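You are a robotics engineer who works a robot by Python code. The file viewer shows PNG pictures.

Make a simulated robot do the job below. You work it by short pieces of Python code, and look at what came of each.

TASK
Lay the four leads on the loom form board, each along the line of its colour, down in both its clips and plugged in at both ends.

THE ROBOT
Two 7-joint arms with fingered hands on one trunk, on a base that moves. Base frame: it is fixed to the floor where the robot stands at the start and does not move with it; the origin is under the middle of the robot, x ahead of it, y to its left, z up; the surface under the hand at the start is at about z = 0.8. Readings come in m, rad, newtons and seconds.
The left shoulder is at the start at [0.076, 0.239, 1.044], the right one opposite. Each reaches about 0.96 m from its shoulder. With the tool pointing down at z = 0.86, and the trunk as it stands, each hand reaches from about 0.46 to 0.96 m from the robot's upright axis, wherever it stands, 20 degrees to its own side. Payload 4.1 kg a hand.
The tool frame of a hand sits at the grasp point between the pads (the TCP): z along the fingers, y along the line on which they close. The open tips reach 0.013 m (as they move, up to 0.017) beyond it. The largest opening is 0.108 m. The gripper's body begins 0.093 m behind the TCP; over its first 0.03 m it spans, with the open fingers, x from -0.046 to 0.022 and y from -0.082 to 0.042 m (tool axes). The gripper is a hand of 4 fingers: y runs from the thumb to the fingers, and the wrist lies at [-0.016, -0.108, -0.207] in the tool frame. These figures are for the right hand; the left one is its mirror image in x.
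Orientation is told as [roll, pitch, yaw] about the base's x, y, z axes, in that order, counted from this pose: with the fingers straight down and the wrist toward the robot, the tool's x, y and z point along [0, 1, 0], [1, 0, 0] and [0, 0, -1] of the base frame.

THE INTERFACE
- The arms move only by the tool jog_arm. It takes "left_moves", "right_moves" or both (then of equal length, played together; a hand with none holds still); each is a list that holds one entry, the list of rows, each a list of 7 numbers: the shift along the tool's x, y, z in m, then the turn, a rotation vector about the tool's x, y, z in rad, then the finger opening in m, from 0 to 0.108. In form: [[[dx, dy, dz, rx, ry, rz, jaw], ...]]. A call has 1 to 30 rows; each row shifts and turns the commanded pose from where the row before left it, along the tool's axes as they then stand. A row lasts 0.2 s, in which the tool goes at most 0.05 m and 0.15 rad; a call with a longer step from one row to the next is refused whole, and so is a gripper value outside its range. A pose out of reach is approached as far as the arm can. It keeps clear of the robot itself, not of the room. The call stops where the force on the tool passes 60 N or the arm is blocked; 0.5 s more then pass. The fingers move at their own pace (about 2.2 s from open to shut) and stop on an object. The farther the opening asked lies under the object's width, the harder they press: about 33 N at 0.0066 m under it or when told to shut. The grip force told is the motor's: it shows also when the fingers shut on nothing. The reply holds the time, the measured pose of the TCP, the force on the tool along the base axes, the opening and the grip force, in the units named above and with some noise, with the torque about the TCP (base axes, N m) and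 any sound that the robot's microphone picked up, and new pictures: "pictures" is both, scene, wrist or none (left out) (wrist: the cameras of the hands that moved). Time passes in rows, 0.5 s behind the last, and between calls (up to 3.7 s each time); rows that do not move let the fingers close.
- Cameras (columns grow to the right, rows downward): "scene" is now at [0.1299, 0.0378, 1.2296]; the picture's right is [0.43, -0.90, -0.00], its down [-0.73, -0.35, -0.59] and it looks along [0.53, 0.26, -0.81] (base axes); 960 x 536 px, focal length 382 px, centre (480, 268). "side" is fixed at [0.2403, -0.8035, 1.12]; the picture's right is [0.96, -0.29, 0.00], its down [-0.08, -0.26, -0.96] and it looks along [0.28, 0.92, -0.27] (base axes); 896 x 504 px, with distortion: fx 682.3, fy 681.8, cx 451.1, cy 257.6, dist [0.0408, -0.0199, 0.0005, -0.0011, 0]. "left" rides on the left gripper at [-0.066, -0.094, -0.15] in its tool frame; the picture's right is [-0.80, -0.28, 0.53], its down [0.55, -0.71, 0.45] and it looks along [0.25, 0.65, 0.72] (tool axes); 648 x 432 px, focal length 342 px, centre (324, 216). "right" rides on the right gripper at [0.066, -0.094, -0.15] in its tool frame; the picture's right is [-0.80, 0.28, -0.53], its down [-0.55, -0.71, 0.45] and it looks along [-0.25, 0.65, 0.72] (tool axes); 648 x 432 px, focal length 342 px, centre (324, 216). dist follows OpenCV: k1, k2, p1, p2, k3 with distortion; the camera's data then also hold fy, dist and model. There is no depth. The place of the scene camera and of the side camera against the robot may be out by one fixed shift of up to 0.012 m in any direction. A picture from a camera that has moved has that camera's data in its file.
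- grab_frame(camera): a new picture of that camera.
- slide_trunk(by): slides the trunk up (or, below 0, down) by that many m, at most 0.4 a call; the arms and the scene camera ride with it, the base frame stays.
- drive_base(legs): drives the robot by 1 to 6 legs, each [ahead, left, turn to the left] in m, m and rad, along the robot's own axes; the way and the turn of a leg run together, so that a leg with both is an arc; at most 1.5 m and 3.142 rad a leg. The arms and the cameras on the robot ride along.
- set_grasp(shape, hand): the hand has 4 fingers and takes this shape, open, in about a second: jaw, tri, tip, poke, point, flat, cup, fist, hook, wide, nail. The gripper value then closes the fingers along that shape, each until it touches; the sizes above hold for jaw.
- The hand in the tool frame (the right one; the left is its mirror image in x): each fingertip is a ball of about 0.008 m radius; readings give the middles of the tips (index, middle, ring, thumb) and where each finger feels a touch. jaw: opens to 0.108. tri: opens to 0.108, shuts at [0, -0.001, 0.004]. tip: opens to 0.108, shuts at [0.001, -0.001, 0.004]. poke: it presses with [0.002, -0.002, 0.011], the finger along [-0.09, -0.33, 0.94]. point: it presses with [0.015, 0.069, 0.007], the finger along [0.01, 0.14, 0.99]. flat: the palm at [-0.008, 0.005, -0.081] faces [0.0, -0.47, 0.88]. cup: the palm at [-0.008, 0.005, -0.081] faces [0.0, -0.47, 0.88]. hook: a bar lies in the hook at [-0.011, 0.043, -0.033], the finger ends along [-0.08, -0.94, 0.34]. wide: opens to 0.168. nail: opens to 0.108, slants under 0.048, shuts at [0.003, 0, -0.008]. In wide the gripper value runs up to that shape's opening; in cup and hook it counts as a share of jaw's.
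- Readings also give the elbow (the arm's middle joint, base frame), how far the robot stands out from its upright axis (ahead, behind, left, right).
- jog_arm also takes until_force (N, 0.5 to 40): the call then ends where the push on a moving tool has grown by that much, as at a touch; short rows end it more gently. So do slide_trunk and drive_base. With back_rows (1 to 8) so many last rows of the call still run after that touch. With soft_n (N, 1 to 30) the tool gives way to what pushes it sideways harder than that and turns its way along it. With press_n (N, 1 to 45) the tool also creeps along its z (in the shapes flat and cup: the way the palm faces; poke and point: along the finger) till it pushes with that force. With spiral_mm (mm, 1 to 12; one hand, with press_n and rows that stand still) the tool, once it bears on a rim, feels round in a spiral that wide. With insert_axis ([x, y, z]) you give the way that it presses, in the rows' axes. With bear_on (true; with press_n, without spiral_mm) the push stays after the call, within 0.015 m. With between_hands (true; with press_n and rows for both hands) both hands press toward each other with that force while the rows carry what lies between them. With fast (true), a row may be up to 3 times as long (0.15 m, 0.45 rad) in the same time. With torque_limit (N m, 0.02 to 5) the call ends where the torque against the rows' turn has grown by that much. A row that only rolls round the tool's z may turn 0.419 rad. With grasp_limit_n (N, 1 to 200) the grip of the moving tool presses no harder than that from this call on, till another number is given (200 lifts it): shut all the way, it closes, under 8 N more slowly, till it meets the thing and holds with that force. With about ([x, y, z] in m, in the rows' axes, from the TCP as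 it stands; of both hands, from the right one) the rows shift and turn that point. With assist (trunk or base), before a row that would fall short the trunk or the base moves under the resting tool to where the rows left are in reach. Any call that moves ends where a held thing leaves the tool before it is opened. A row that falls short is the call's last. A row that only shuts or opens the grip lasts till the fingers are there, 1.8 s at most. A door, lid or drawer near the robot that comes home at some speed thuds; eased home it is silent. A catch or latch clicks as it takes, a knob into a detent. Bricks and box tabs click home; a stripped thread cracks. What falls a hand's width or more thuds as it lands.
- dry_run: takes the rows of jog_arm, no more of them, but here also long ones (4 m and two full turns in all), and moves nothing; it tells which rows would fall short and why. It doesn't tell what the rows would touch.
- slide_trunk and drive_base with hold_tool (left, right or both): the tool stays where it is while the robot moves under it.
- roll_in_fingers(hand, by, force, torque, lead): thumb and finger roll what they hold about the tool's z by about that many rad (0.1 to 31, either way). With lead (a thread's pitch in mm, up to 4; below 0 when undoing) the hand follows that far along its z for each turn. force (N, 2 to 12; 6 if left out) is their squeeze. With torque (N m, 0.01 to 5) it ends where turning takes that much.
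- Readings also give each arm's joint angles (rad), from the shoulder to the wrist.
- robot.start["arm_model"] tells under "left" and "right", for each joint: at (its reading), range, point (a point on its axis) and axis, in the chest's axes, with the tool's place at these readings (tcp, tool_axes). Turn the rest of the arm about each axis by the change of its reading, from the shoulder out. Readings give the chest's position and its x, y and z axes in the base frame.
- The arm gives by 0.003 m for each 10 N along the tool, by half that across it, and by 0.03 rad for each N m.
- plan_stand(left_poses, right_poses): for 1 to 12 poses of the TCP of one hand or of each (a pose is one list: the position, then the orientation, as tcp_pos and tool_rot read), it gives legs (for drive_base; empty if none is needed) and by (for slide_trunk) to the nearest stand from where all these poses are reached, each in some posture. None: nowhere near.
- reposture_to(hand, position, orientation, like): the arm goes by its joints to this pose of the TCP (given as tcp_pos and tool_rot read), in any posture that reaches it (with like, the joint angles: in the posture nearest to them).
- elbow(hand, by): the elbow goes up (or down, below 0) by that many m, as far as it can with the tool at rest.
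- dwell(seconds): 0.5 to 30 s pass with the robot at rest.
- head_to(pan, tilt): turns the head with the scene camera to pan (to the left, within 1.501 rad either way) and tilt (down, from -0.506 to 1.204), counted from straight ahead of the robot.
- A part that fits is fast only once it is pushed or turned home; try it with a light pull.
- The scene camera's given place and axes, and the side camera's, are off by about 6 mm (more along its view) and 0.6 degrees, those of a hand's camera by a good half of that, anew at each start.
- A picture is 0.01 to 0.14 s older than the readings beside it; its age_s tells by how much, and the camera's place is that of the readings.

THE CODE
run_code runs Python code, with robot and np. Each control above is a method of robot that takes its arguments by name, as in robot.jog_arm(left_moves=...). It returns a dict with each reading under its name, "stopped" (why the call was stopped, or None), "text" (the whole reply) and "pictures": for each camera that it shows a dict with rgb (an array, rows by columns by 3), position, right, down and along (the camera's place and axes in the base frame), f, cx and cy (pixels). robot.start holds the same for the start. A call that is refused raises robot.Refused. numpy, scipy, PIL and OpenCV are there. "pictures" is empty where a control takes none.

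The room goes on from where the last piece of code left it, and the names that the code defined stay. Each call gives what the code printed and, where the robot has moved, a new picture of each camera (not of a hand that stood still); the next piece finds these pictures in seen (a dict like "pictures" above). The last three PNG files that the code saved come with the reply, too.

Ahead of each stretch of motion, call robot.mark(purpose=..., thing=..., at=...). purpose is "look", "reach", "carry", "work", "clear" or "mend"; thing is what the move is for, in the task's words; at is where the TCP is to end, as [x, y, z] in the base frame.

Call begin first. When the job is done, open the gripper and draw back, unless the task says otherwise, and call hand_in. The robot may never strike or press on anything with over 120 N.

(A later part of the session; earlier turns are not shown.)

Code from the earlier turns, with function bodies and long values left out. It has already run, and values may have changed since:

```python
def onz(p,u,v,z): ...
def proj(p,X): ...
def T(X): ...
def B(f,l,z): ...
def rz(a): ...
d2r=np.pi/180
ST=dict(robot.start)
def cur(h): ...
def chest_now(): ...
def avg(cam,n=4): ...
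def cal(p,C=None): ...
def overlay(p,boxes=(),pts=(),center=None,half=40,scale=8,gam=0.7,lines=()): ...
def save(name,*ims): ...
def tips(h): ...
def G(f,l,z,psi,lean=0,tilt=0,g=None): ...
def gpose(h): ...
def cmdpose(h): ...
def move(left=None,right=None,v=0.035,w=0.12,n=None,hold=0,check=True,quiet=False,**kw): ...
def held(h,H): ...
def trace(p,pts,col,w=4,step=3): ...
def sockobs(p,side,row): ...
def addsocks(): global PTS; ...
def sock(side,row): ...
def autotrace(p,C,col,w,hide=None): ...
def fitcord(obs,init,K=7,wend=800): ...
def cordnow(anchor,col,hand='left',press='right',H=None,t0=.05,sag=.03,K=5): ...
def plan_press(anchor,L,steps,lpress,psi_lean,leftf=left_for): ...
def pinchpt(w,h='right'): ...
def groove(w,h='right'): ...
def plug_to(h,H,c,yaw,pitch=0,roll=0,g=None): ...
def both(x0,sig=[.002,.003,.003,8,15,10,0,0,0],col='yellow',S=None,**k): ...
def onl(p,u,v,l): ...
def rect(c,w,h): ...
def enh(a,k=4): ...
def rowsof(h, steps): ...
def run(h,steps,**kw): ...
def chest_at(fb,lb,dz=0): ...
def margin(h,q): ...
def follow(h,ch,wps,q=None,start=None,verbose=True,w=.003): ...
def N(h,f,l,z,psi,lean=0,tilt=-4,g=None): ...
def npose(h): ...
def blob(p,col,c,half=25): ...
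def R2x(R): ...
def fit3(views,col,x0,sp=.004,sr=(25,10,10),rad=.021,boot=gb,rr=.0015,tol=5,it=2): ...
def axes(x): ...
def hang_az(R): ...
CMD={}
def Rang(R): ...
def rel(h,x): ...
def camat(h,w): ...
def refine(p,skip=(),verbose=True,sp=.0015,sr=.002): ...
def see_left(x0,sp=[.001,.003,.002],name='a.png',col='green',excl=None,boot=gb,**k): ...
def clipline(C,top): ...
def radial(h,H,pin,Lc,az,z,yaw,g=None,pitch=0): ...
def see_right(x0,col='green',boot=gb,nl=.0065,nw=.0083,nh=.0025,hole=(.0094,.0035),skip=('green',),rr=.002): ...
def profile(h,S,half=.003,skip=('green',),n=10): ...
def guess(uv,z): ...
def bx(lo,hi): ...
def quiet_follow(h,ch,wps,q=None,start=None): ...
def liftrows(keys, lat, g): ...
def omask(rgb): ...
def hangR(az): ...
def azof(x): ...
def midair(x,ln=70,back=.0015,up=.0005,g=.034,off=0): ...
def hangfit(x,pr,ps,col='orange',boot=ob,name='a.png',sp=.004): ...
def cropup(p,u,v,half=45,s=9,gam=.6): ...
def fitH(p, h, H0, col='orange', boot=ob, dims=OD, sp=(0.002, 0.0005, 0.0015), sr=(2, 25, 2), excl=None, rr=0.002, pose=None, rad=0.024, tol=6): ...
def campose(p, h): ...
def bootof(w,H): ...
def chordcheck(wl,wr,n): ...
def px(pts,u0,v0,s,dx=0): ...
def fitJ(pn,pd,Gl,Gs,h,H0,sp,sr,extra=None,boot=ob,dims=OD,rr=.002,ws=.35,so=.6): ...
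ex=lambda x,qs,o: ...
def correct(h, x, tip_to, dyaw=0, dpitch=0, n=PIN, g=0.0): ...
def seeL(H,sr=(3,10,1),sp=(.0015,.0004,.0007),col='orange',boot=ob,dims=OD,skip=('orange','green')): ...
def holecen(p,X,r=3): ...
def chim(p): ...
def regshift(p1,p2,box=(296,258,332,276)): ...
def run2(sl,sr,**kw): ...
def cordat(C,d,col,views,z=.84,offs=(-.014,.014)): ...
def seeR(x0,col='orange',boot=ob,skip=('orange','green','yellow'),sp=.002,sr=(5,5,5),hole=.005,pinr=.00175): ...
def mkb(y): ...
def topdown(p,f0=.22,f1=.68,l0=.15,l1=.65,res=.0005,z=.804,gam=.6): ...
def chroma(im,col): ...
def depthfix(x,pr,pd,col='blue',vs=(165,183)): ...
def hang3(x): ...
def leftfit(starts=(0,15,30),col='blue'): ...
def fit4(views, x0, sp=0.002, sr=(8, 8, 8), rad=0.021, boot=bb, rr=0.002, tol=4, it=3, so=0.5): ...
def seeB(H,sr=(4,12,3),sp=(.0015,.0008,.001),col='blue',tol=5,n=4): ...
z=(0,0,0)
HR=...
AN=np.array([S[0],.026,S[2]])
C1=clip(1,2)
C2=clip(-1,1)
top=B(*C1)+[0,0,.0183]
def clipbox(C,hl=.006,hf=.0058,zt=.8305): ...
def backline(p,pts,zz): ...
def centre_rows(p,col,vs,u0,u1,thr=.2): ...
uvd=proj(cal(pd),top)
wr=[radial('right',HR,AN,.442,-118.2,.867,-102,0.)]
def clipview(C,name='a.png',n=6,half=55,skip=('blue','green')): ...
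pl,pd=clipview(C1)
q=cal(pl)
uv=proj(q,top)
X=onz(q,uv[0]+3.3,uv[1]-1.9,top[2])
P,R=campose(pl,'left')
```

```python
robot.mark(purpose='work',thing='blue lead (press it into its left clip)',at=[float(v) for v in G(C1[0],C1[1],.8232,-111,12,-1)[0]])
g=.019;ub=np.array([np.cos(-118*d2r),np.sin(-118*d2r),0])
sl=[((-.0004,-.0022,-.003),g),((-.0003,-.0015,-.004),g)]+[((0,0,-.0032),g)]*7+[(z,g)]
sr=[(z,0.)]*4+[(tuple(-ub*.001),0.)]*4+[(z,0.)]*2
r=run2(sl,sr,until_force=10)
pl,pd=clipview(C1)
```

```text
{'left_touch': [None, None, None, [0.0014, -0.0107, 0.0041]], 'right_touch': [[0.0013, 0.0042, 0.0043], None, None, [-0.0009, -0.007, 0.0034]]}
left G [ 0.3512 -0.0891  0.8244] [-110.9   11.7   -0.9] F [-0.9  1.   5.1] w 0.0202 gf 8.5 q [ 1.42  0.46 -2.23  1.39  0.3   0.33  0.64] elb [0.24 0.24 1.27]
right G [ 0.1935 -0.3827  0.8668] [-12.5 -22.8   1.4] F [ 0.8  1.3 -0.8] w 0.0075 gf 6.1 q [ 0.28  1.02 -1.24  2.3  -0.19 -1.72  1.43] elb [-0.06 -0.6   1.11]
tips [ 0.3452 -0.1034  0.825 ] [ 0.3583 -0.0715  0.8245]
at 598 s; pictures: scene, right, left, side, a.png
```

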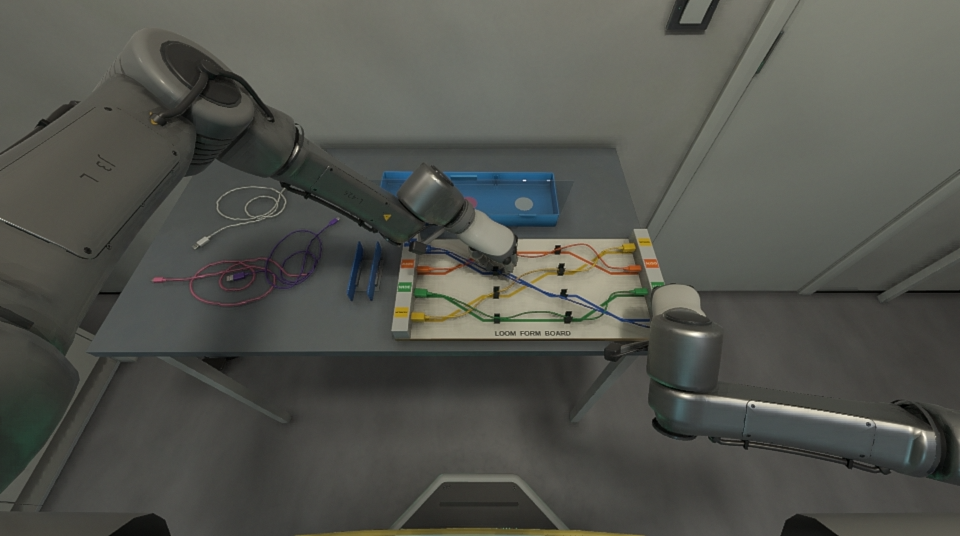

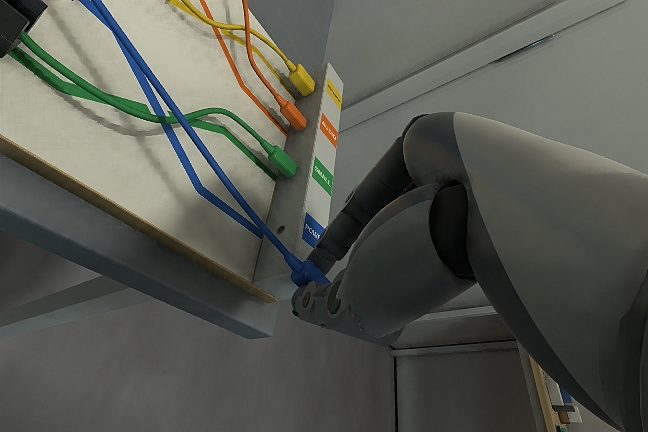

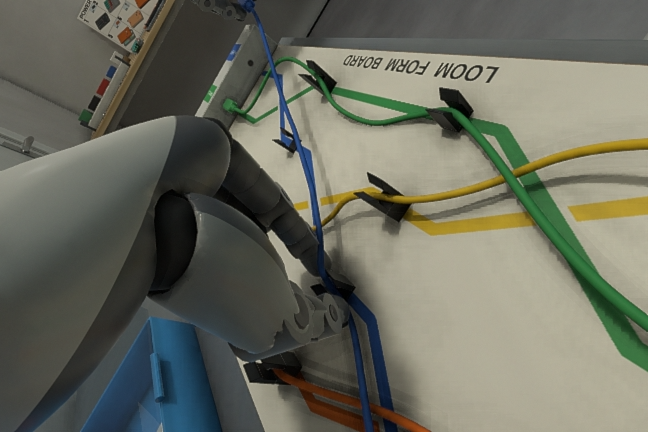

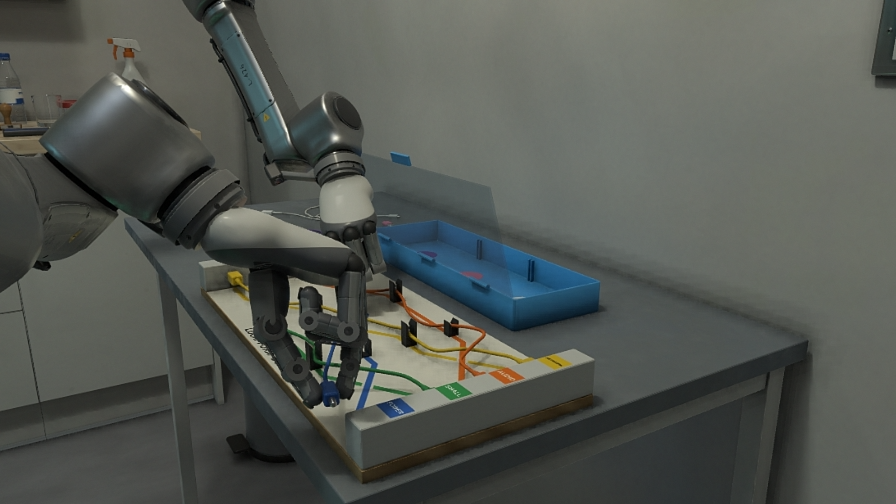

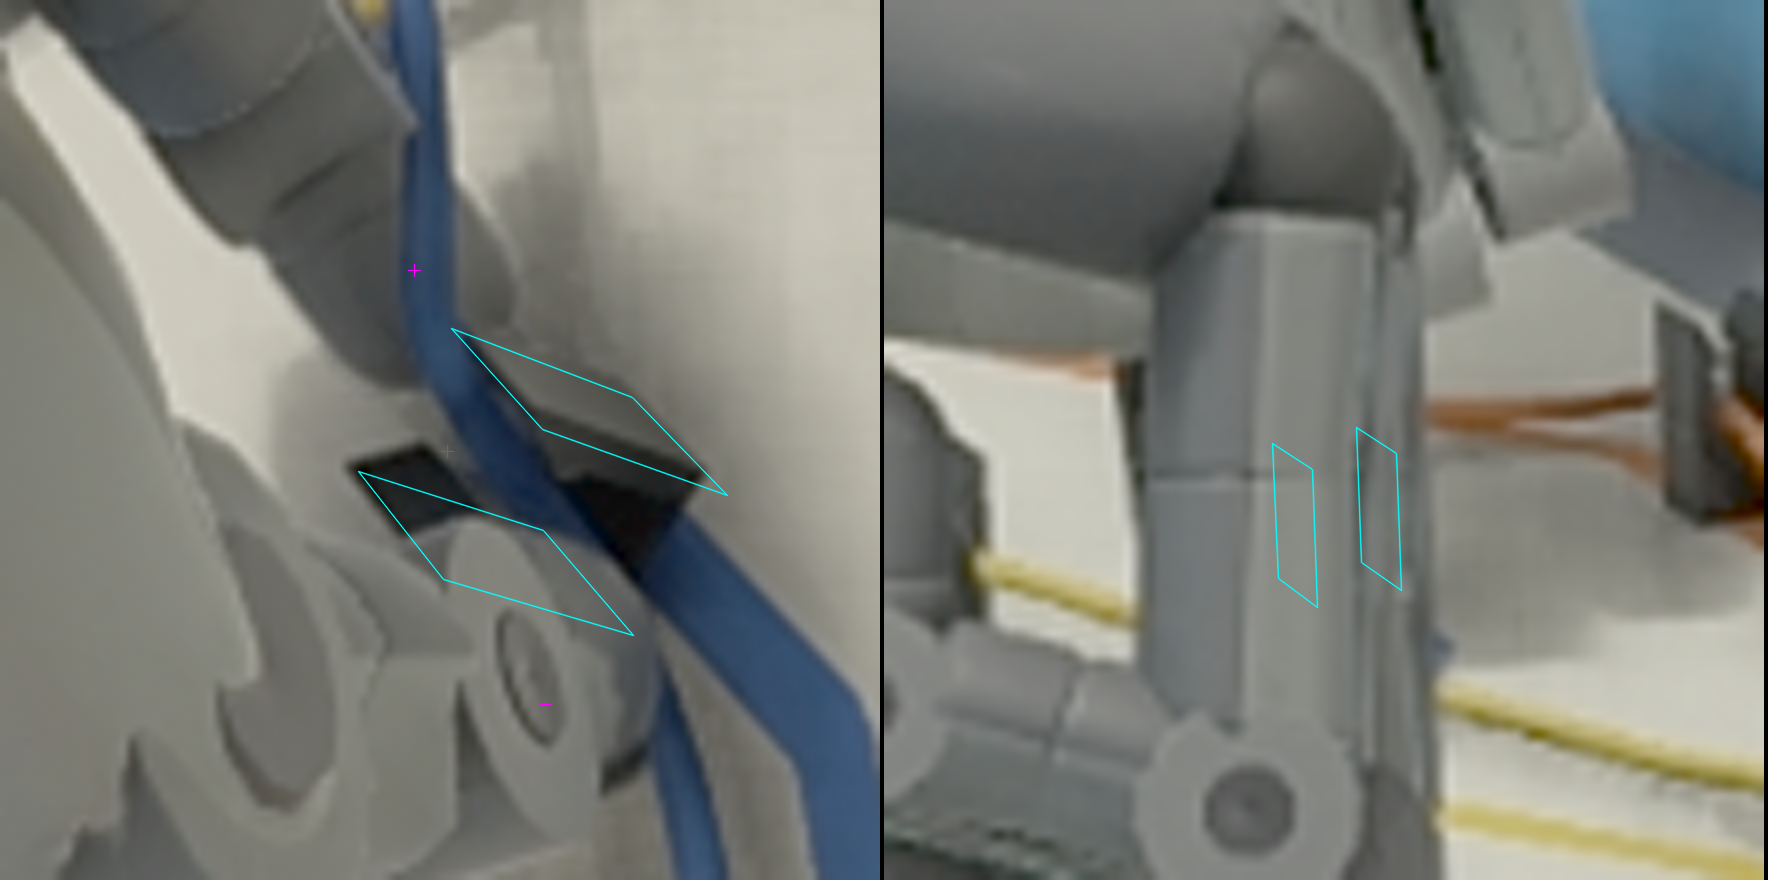

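```python
robot.mark(purpose='work',thing='blue lead (press it into its left clip)',at=[float(v) for v in G(.3485,-.0848,.845,-114,12,-1)[0]])
CMD['left']=None
r=move(left=[G(.3512,-.0878,.835,-111,12,-1,.019),G(.3487,-.0853,.846,-114,12,-1,.019)],n=5,hold=1)
pl,pd=clipview(C1);p1=refine(pl,skip=('blue',),sp=.003,sr=.003)
```

```text
{'right_touch': [[0.0015, 0.0046, 0.0041], None, None, [-0.0002, -0.0073, 0.0042]]}
left G [ 0.3469 -0.0852  0.8454] [-113.9   12.3   -1.3] F [-0.9 -0.1 -0.2] w 0.0185 gf 0.1 q [ 1.47  0.48 -2.25  1.44  0.28  0.36  0.64] elb [0.24 0.25 1.29]
tips [ 0.3397 -0.1005  0.8462] [ 0.3552 -0.0692  0.8457]
left lines 26 [('green', 1), ('green', 3), ('green', 5), ('green', 6), ('yellow', 1), ('yellow', 3)] shift mm [-0.2  0.5 -1.2] sd [0.6 0.5 1.2] cost 0.054
at 601 s; pictures: scene, left, side, a.png
```

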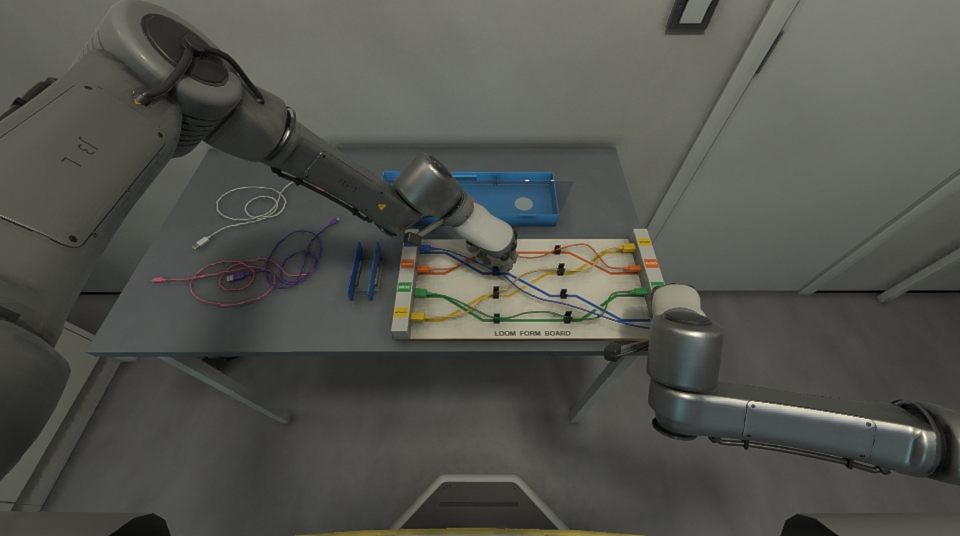

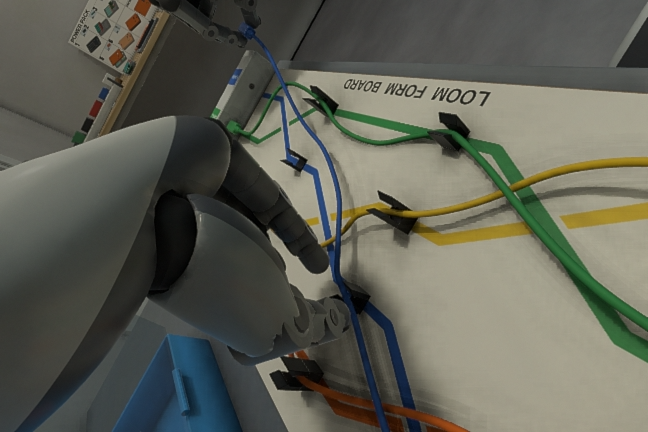

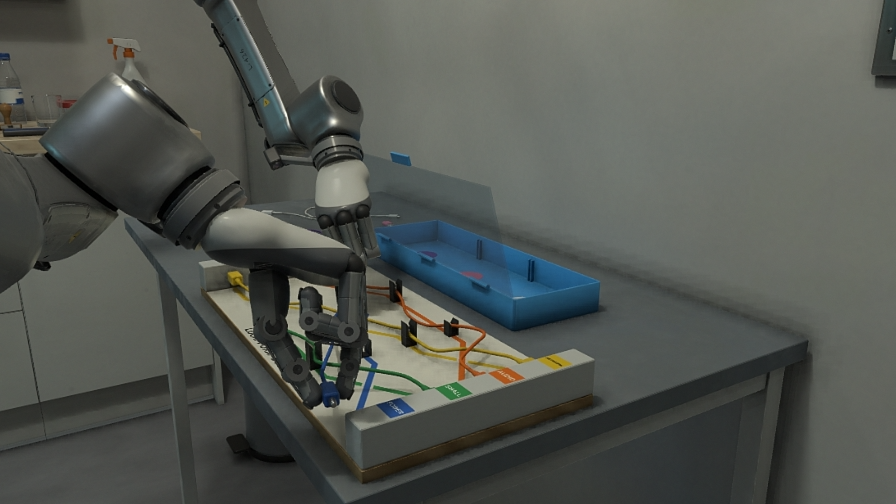

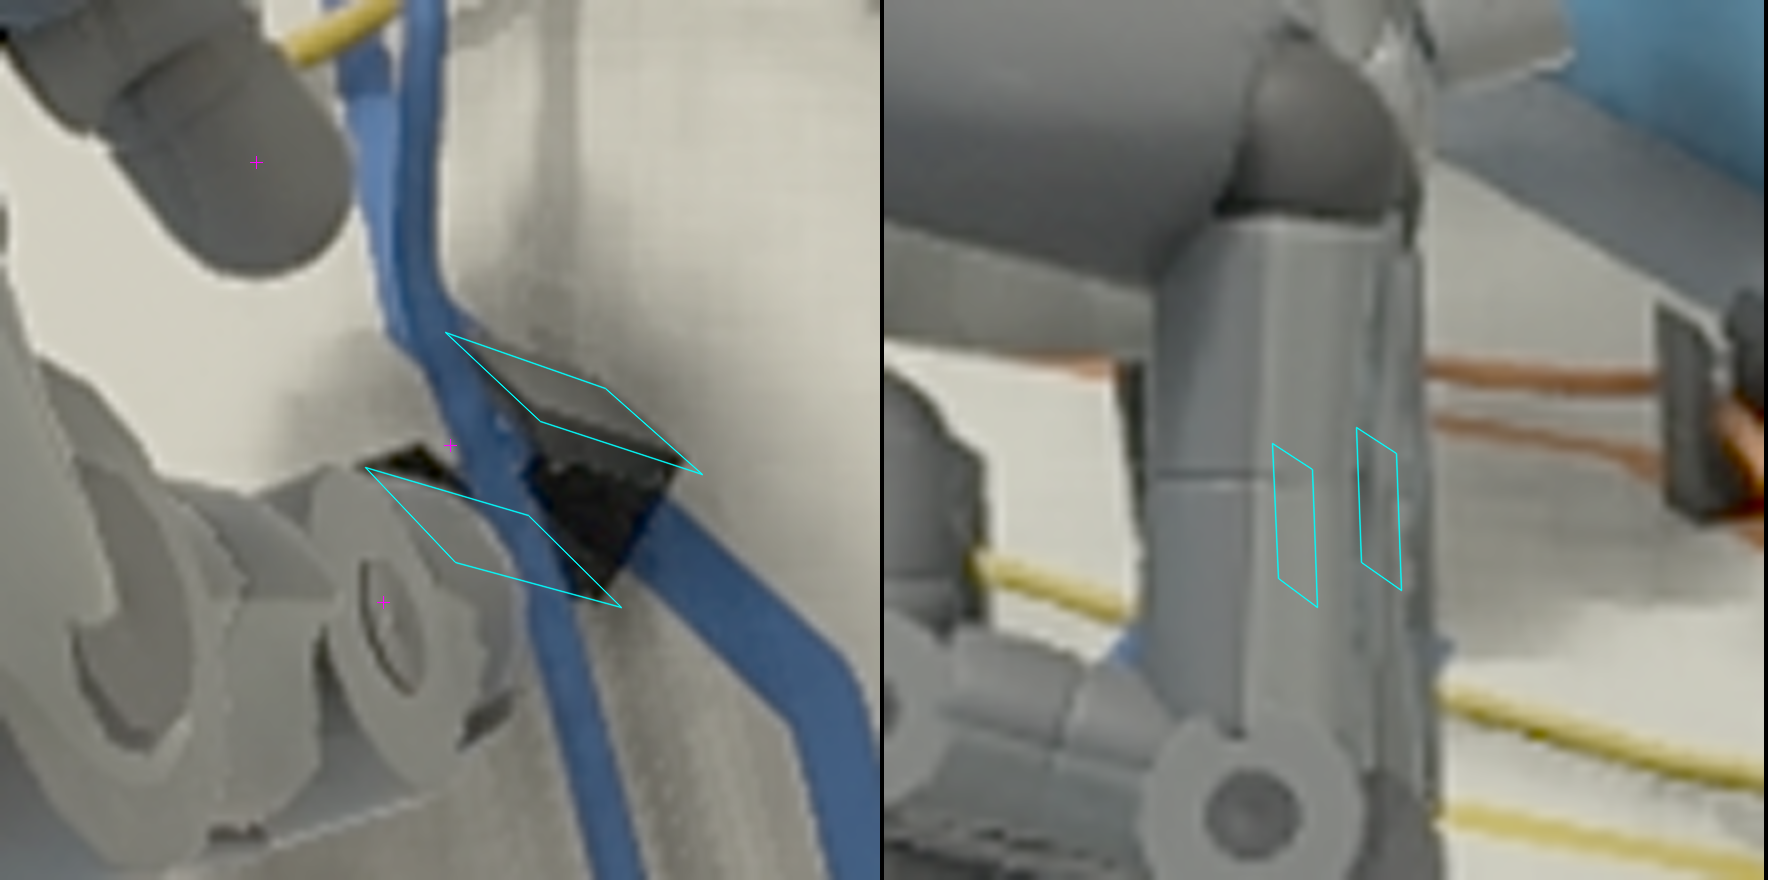

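```python
x0_,y0_,s_=pl['last']
zp=[(425,20),(420,150),(418,250),(435,320),(465,400),(500,480),(535,550),(555,620),(580,710),(615,860)]
pts=[((a+.5)/s_-.5+x0_,(b+.5)/s_-.5+y0_) for a,b in zp]
for zz in (.826,.829,.832,.835): print(zz);print(np.round(np.array([T(X) for X in backline(p1,pts,zz)])[:,:2].T,4))
ps=avg('scene',8)
save('a.png',overlay(ps,center=top,half=30,scale=15,pts=[top],lines=clipbox(C1)+[backline(p1,pts,.829)]),overlay(pd,center=B(.3,-.2,.83),half=60,scale=7,gam=.5,lines=[backline(p1,pts,.826),backline(p1,pts,.832)]))
```

```text
0.826
[[ 0.3272  0.3355  0.3415  0.3447  0.3476  0.35    0.3519  0.3544  0.3576  0.3629]
 [-0.1129 -0.1059 -0.1005 -0.0953 -0.0886 -0.0818 -0.0758 -0.0712 -0.0656 -0.0571]]
0.829
[[ 0.3267  0.3348  0.3407  0.3438  0.3466  0.349   0.3508  0.3533  0.3564  0.3616]
 [-0.1096 -0.1028 -0.0975 -0.0924 -0.0858 -0.0792 -0.0734 -0.0688 -0.0633 -0.055 ]]
0.832
[[ 0.3261  0.3341  0.3399  0.3429  0.3457  0.348   0.3498  0.3522  0.3552  0.3603]
 [-0.1064 -0.0997 -0.0946 -0.0895 -0.0831 -0.0766 -0.0709 -0.0664 -0.061  -0.0529]]
0.835
[[ 0.3256  0.3334  0.3391  0.342   0.3447  0.347   0.3488  0.3511  0.3541  0.3591]
 [-0.1032 -0.0966 -0.0916 -0.0866 -0.0803 -0.074  -0.0684 -0.064  -0.0587 -0.0508]]
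at 601 s; pictures: a.png
```

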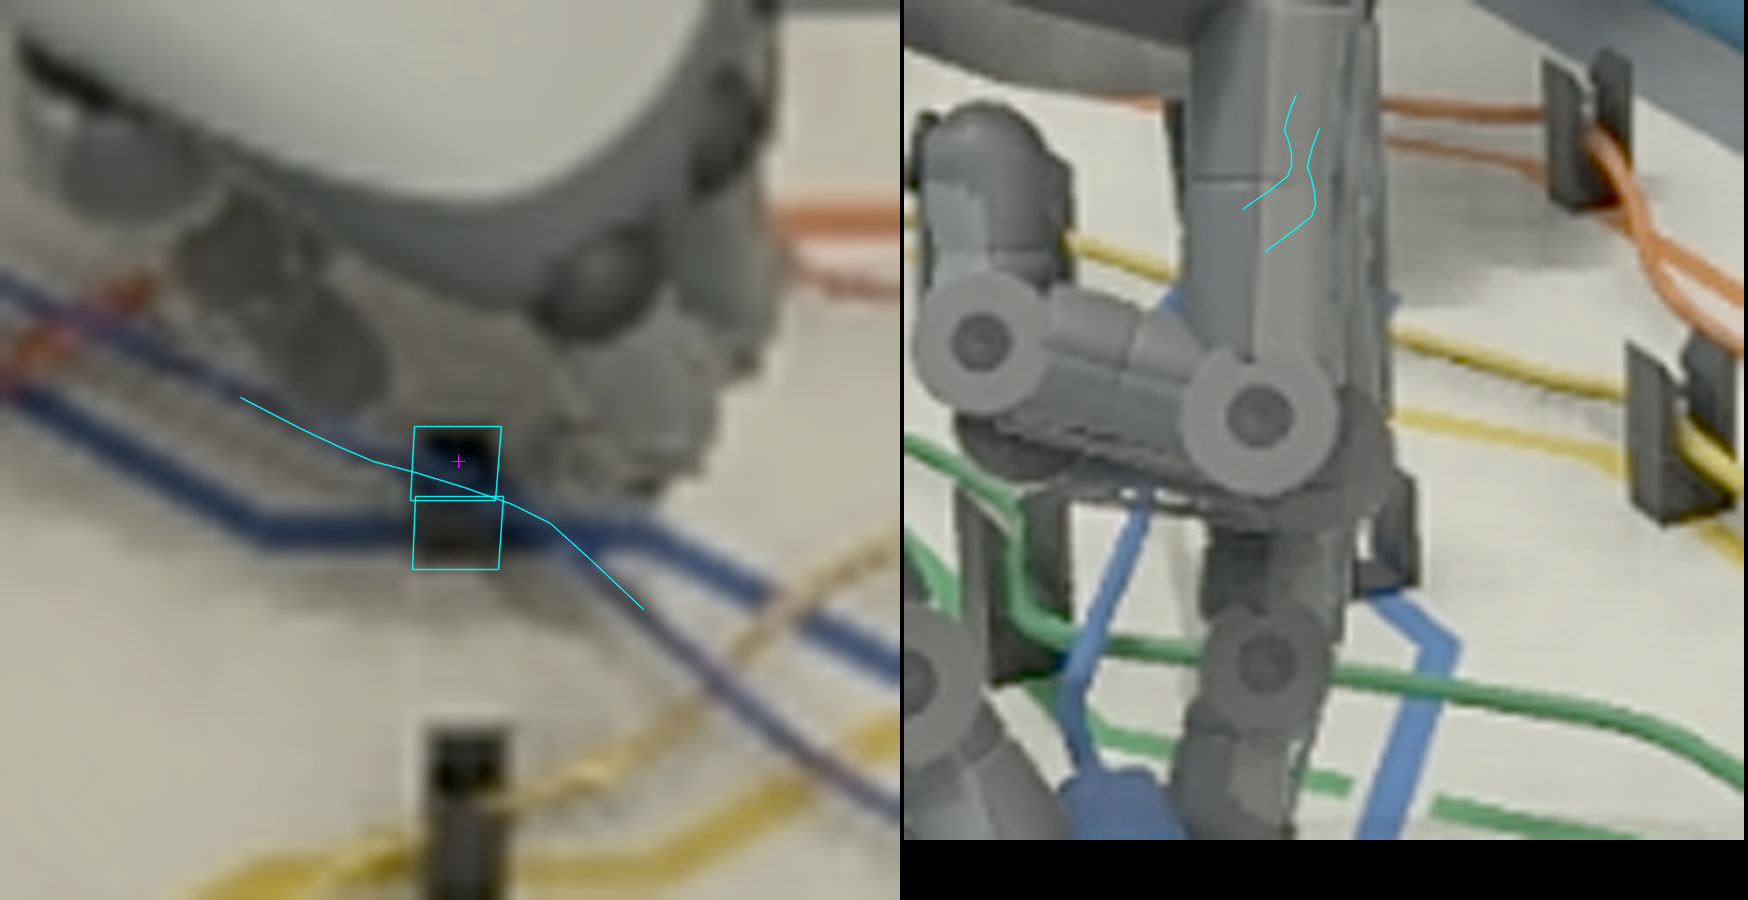

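```python
P1=np.r_[C1[:2],.826];b_=held('right',HR)[1];L1=np.linalg.norm(b_-P1);print(b_,L1,np.degrees(np.arctan2(*(b_-P1)[[1,0]])))
wr=[radial('right',HR,P1,L1+.001,-114.5,.867,-101,0.),radial('right',HR,P1,L1+.002,-110.5,.867,-100,0.)]
follow('right',chest_now(),wr)
robot.mark(purpose='carry',thing='blue lead (toward its right clip)',at=[float(v) for v in wr[-1][0]])
r=move(right=wr,n=6,hold=1)
pl,pd=clipview(C1);p1=refine(pl,skip=('blue',),sp=.003,sr=.003)
```

```text
[ 0.1968 -0.3588  0.8668] 0.3162260696130033 -119.21487191286323
[ 0.216 -0.394  0.871] err 0.0000 marg 0.26 q [ 0.31  1.05 -1.21  2.25 -0.14 -1.64  1.41] elb [-0.05 -0.6   1.11] {'Rblk': 0.011}
[ 0.237 -0.404  0.871] err 0.0000 marg 0.30 q [ 0.34  1.07 -1.19  2.21 -0.11 -1.57  1.39] elb [-0.04 -0.61  1.12] {'Rblk': 0.011}
{'right_touch': [[0.0006, 0.0048, 0.004], None, None, [-0.0002, -0.0066, 0.0036]]}
right G [ 0.2365 -0.4043  0.8674] [-10.5 -22.3   1.8] F [ 0.8  0.9 -0.3] w 0.0074 gf 6.1 q [ 0.33  1.08 -1.19  2.23 -0.12 -1.58  1.4 ] elb [-0.05 -0.6   1.13]
tips [ 0.3398 -0.1006  0.8462] [ 0.3553 -0.0693  0.8457]
left lines 27 [('green', 1), ('green', 3), ('green', 5), ('green', 6), ('yellow', 1)] shift mm [-0.1  0.4 -1.1] sd [0.6 0.5 1.1] cost 0.045
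at 602 s; pictures: scene, right, side, a.png
```

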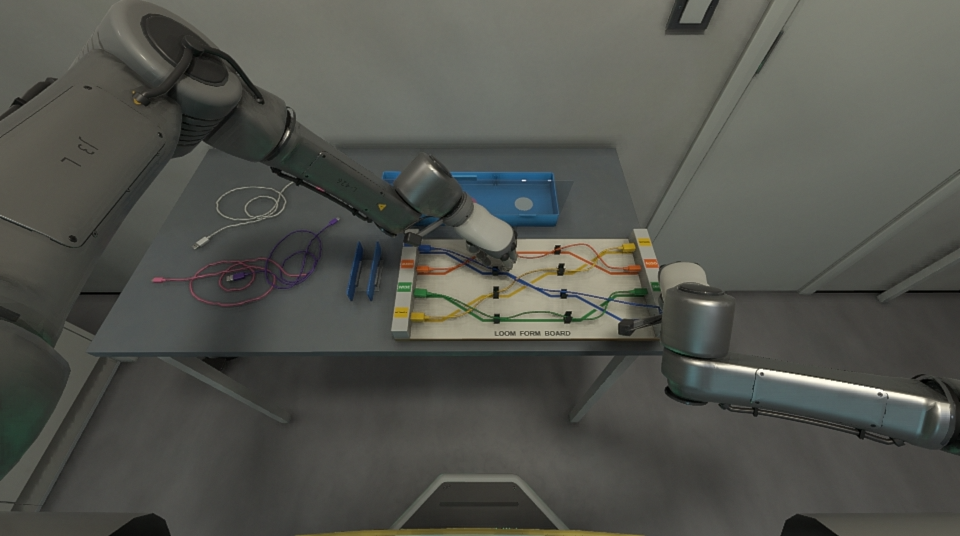

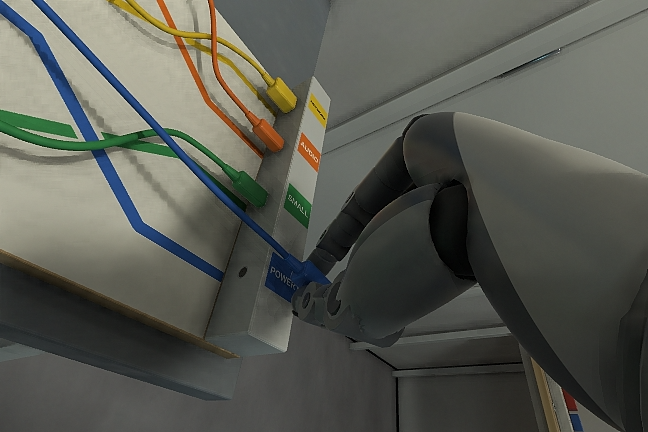

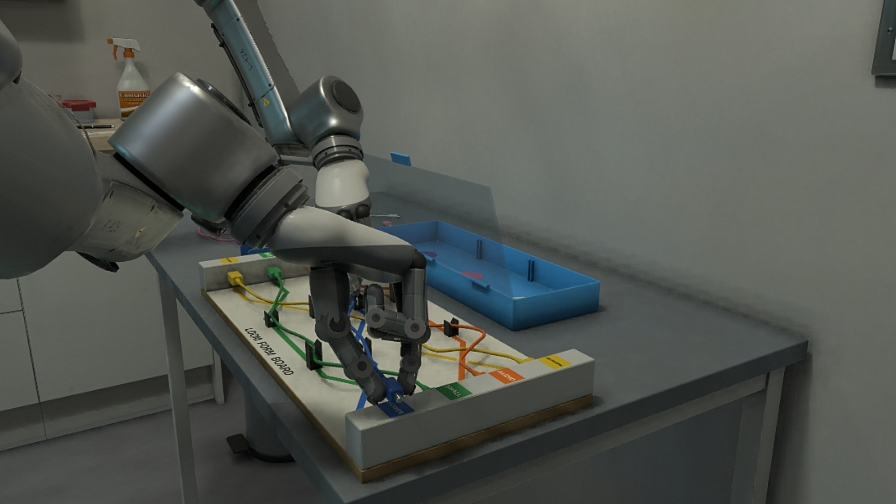

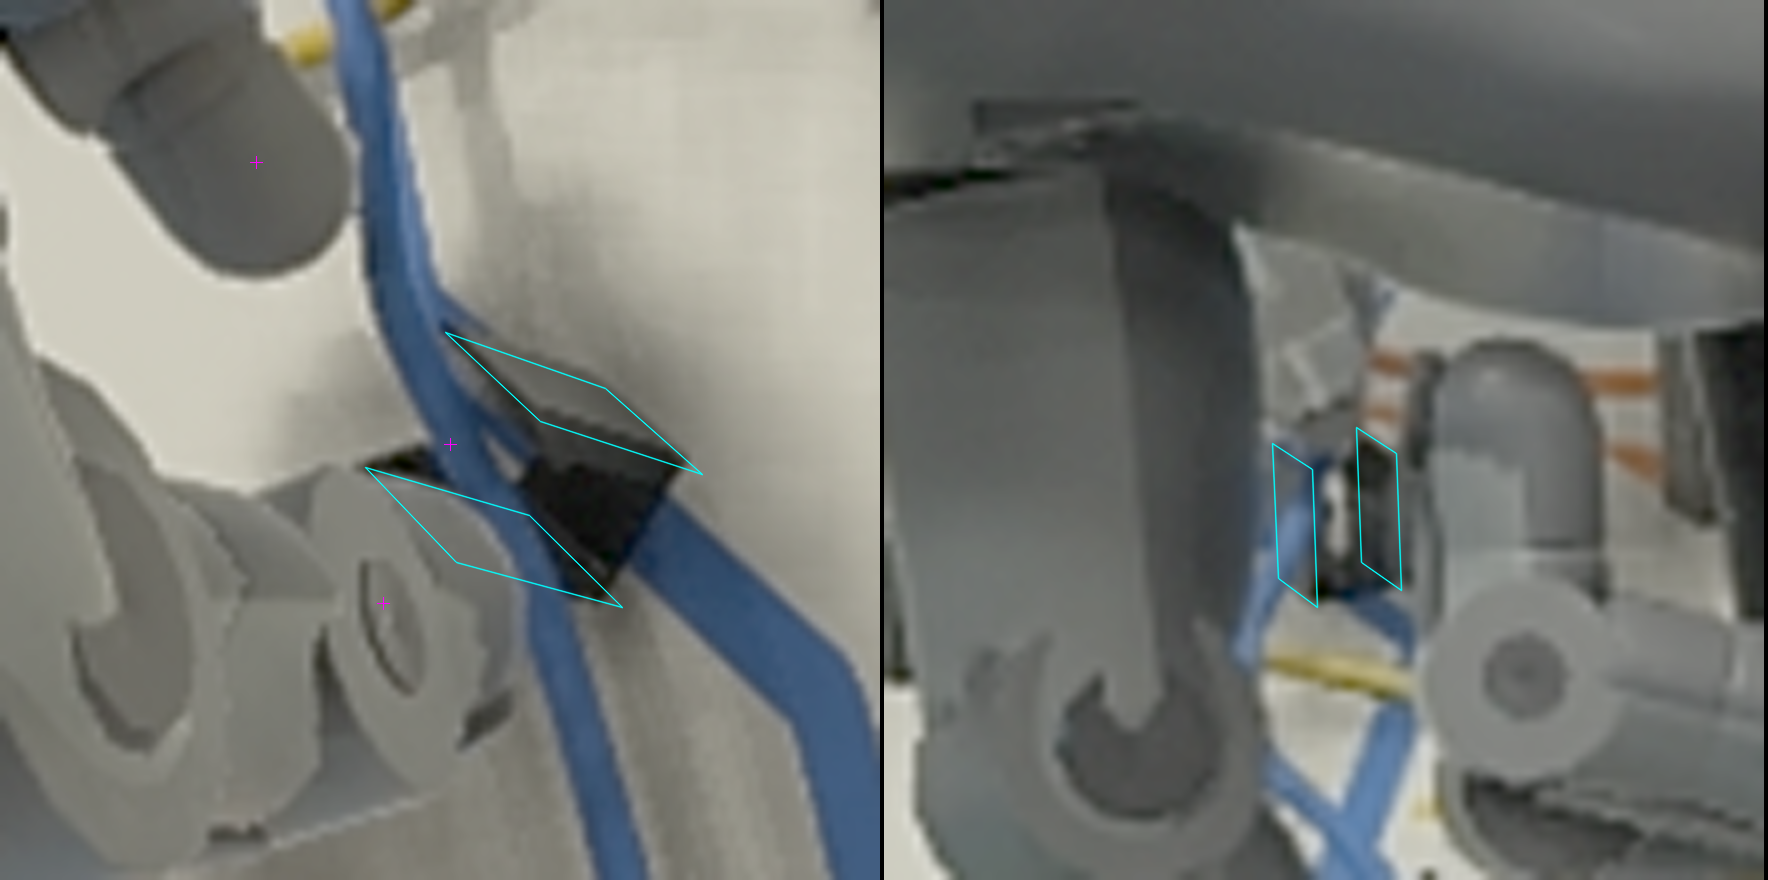

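```python
x0_,y0_,s_=pl['last']
zp=[(358,40),(373,150),(385,250),(410,340),(440,410),(475,480),(510,530),(545,600),(575,700)]
pts=[((a+.5)/s_-.5+x0_,(b+.5)/s_-.5+y0_) for a,b in zp]
Ls=[]
for zz in (.827,.831,.835):
    L=backline(p1,pts,zz);Ls.append(L);print(zz);print(np.round(np.array([T(X) for X in L])[:,:2].T,4))
pd=avg('side',12)
save('a.png',overlay(pd,center=top,half=22,scale=20,gam=.5,lines=Ls),enh(overlay(pd,center=top,half=22,scale=20,gam=.7),2))
```

```text
0.827
[[ 0.3318  0.3379  0.3432  0.347   0.3493  0.3512  0.352   0.3537  0.3571]
 [-0.1176 -0.1096 -0.1028 -0.0956 -0.0894 -0.0831 -0.078  -0.0722 -0.0657]]
0.831
[[ 0.331   0.3369  0.342   0.3457  0.3479  0.3498  0.3506  0.3523  0.3556]
 [-0.1132 -0.1053 -0.0987 -0.0918 -0.0857 -0.0796 -0.0746 -0.069  -0.0627]]
0.835
[[ 0.3301  0.3359  0.3409  0.3445  0.3466  0.3484  0.3492  0.3508  0.354 ]
 [-0.1087 -0.1011 -0.0946 -0.0879 -0.082  -0.076  -0.0712 -0.0657 -0.0596]]
at 602 s; pictures: a.png
```

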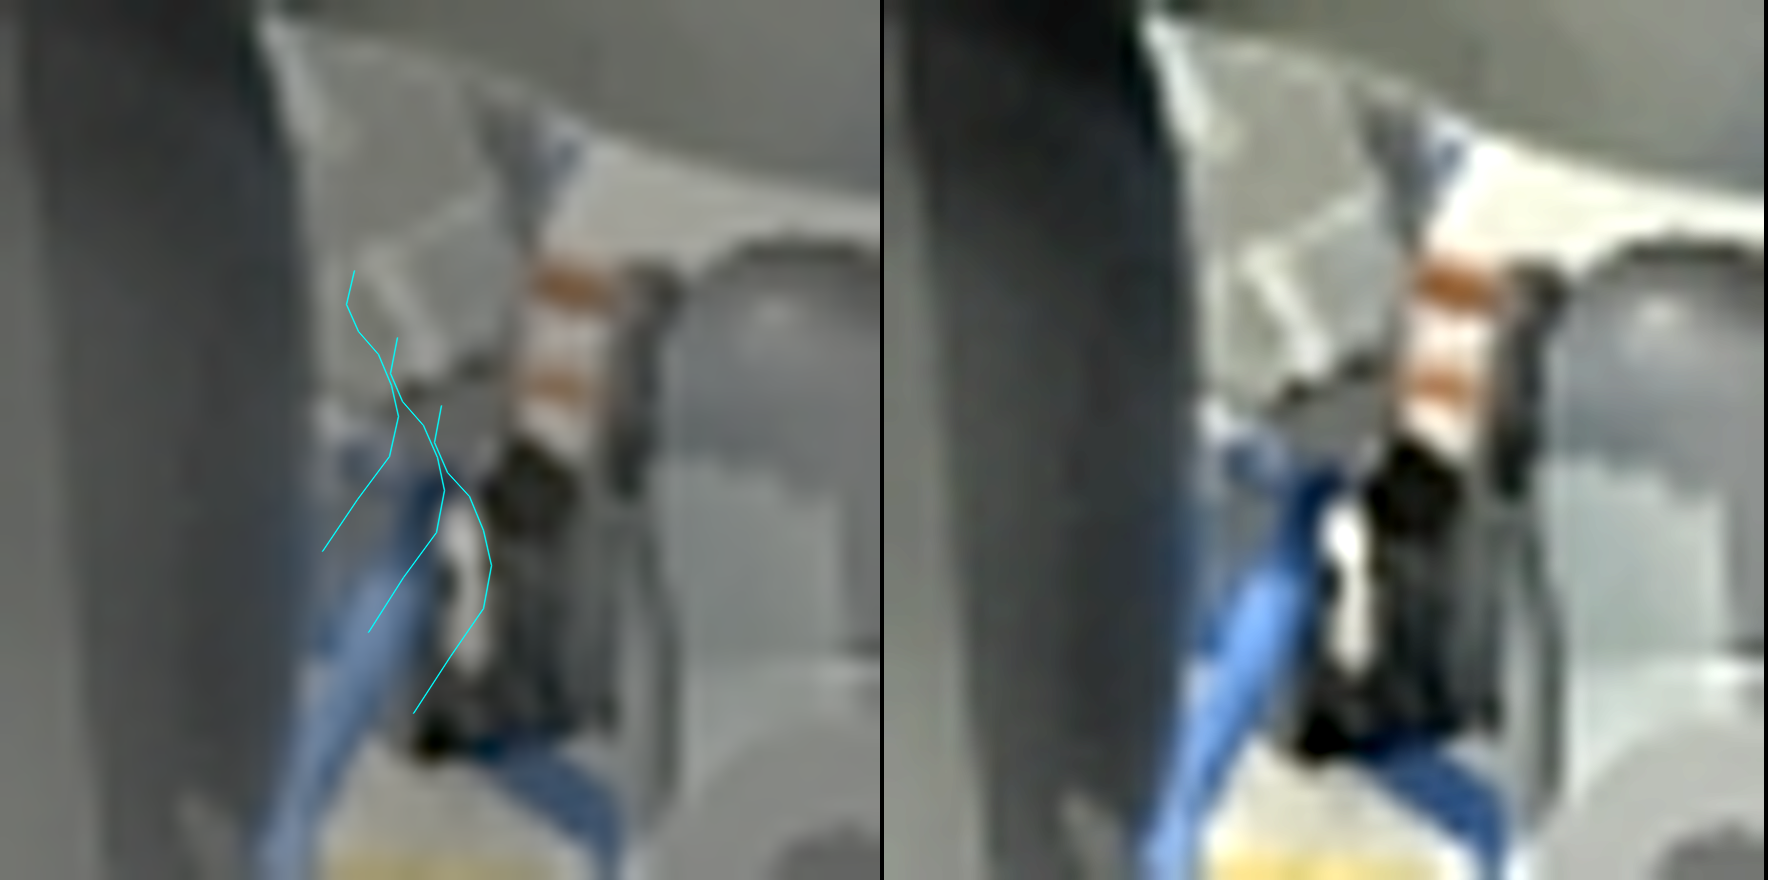

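```python
robot.mark(purpose='work',thing='blue lead (press it into its left clip)',at=[float(v) for v in G(.3476,-.085,.8235,-111,12,-1)[0]])
P,R=cmdpose('left');c=B(*gpose('left')[0]);Q=rz(3*d2r)
r=move(left=[(c+B(-.0005,0,-.006)+Q@(P-c),Q@R,.019)],n=3,hold=1)
def ball(p,X,r=.008):
    q=cal(p);d=X-q['position'];d/=np.linalg.norm(d);a=np.cross(d,[0,0,1.]);a/=np.linalg.norm(a);b=np.cross(d,a);return np.array([X+r*(a*np.cos(t)+b*np.sin(t)) for t in np.linspace(0,6.3,30)])
def tipview(C,n=8):
    top=B(*C)+[0,0,.0183];pl=avg('left',n);pd=avg('side',n);t=tips('left');P,R=campose(pl,'left');tt=P+np.array(ST['left_fingertips'])@R.T;p1=refine(pl,skip=('blue',),sp=.003,sr=.003);sh=B(*p1.get('shift',np.zeros(3)));tt=tt+sh
    print('tips',T(t[0]),T(t[3]),'true',T(tt[0]),T(tt[3]))
    dr=lambda p:[ball(p,tt[0]),ball(p,tt[3]),np.array([tt[0],tt[0]-[0,0,.02]]),np.array([tt[3],tt[3]-[0,0,.02]])]
    save('a.png',overlay(p1,center=top,half=50,scale=9,gam=.55,lines=clipbox(C)+dr(p1)),overlay(pd,center=top,half=25,scale=18,gam=.5,lines=dr(pd)[::2]));return p1,pd
p1,pd=tipview(C1)
```

```text
{'right_touch': [[0.0011, 0.0048, 0.0041], None, None, [0.0002, -0.007, 0.0032]]}
left G [ 0.3466 -0.0829  0.8384] [-111.3   12.3   -1.4] F [-0.2  0.4 -0.8] w 0.0186 gf 0.2 q [ 1.45  0.49 -2.23  1.45  0.29  0.31  0.65] elb [0.24 0.25 1.29]
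left lines 21 [('green', 1), ('green', 3), ('green', 5), ('green', 6), ('yellow', 1), ('yellow', 2)] shift mm [0.5 0.3 1.6] sd [0.6 0.7 1.2] cost 0.055
tips [ 0.3401 -0.0986  0.8392] [ 0.3542 -0.0667  0.8387] true [ 0.3406 -0.0984  0.8396] [ 0.3547 -0.0665  0.8392]
at 604 s; pictures: scene, left, side, a.png
```

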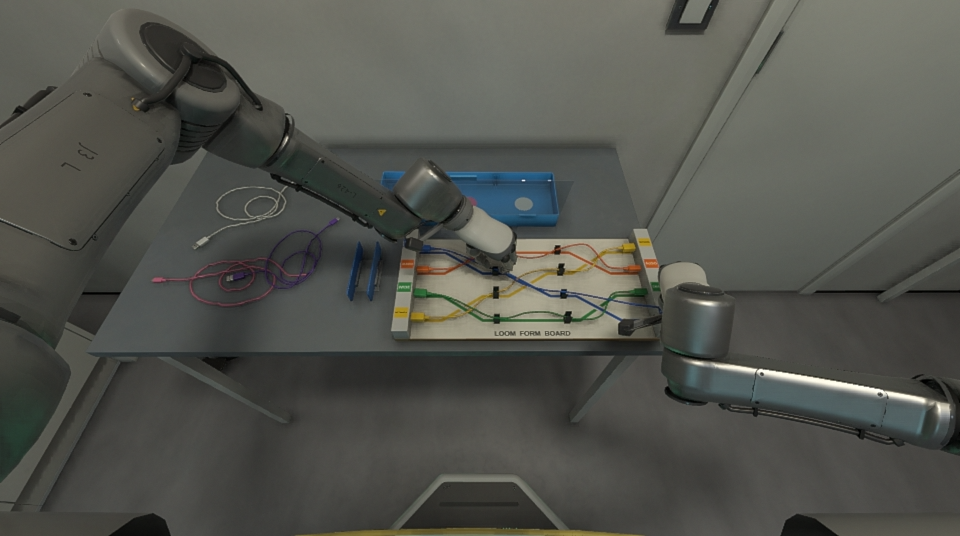

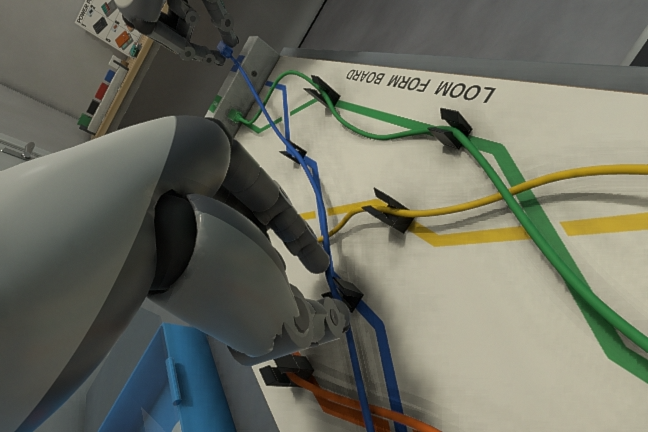

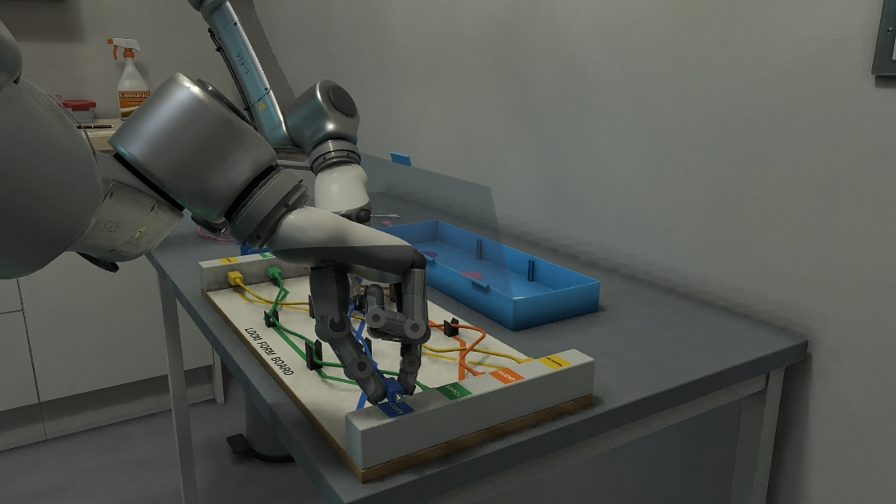

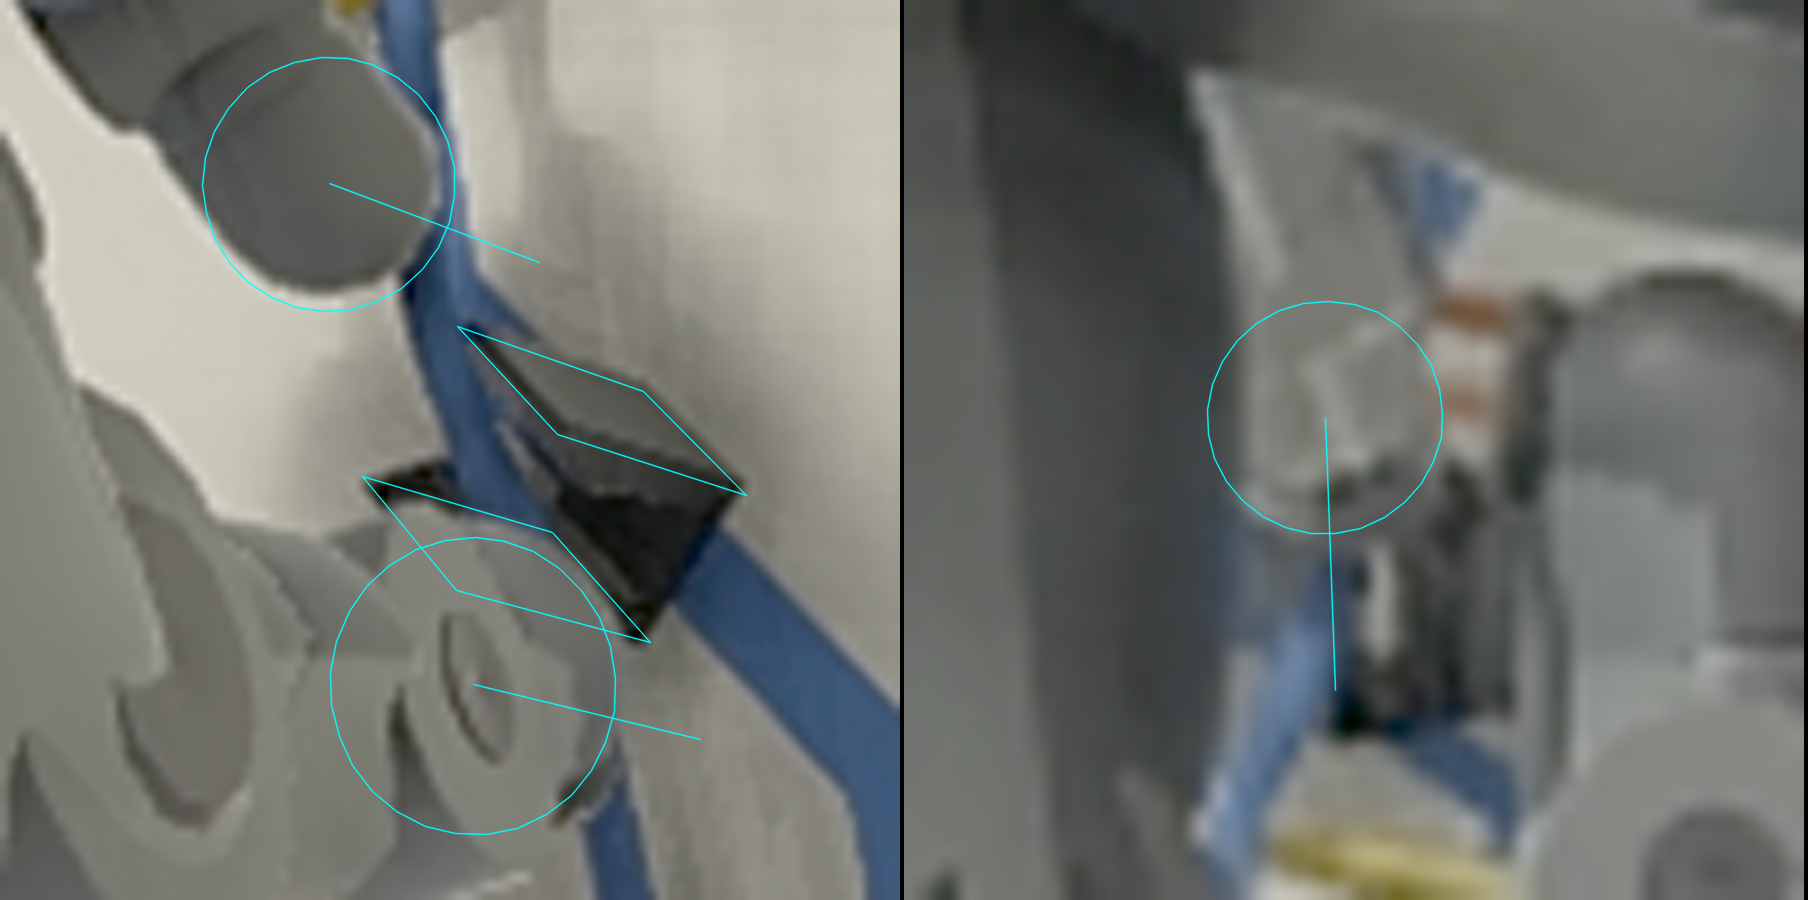

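```python
ub=np.array([np.cos(-110*d2r),np.sin(-110*d2r),0])
sl=[((-.0003,-.0007,-.002),g),((-.0003,-.0006,-.0025),g)]+[((0,0,-.0028),g)]*4+[(z,g)]
sr=[(z,0.)]*2+[(tuple(-ub*.0007),0.)]*3+[(z,0.)]*2
r=run2(sl,sr,until_force=10)
p1,pd=tipview(C1,n=5)
```

```text
STOPPED stopped in row 7 (left hand): the force on the tool changed by as much as was asked; the comman
{'right_touch': [[0.0013, 0.005, 0.0038], None, None, [0.0002, -0.0069, 0.0027]]}
left G [ 0.3472 -0.085   0.8303] [-111.1   12.3   -1.6] F [-0.1  0.3  4. ] w 0.0167 gf 0.0 q [ 1.43  0.48 -2.22  1.43  0.29  0.3   0.65] elb [0.24 0.24 1.28]
right G [ 0.2373 -0.4016  0.8692] [-10.5 -22.3   1.8] F [1.3 1.1 0. ] w 0.0073 gf 6.1 q [ 0.34  1.07 -1.19  2.22 -0.12 -1.58  1.4 ] elb [-0.05 -0.6   1.13]
left lines 29 [('green', 1), ('green', 3), ('green', 5), ('green', 6), ('yellow', 1), ('yellow', 2)] shift mm [0.  0.9 0.4] sd [0.5 0.5 1.1] cost 0.069
tips [ 0.3402 -0.1017  0.8296] [ 0.354  -0.0682  0.8301] true [ 0.3401 -0.1005  0.8294] [ 0.3539 -0.067   0.8298]
at 606 s; pictures: scene, left, side, a.png
```

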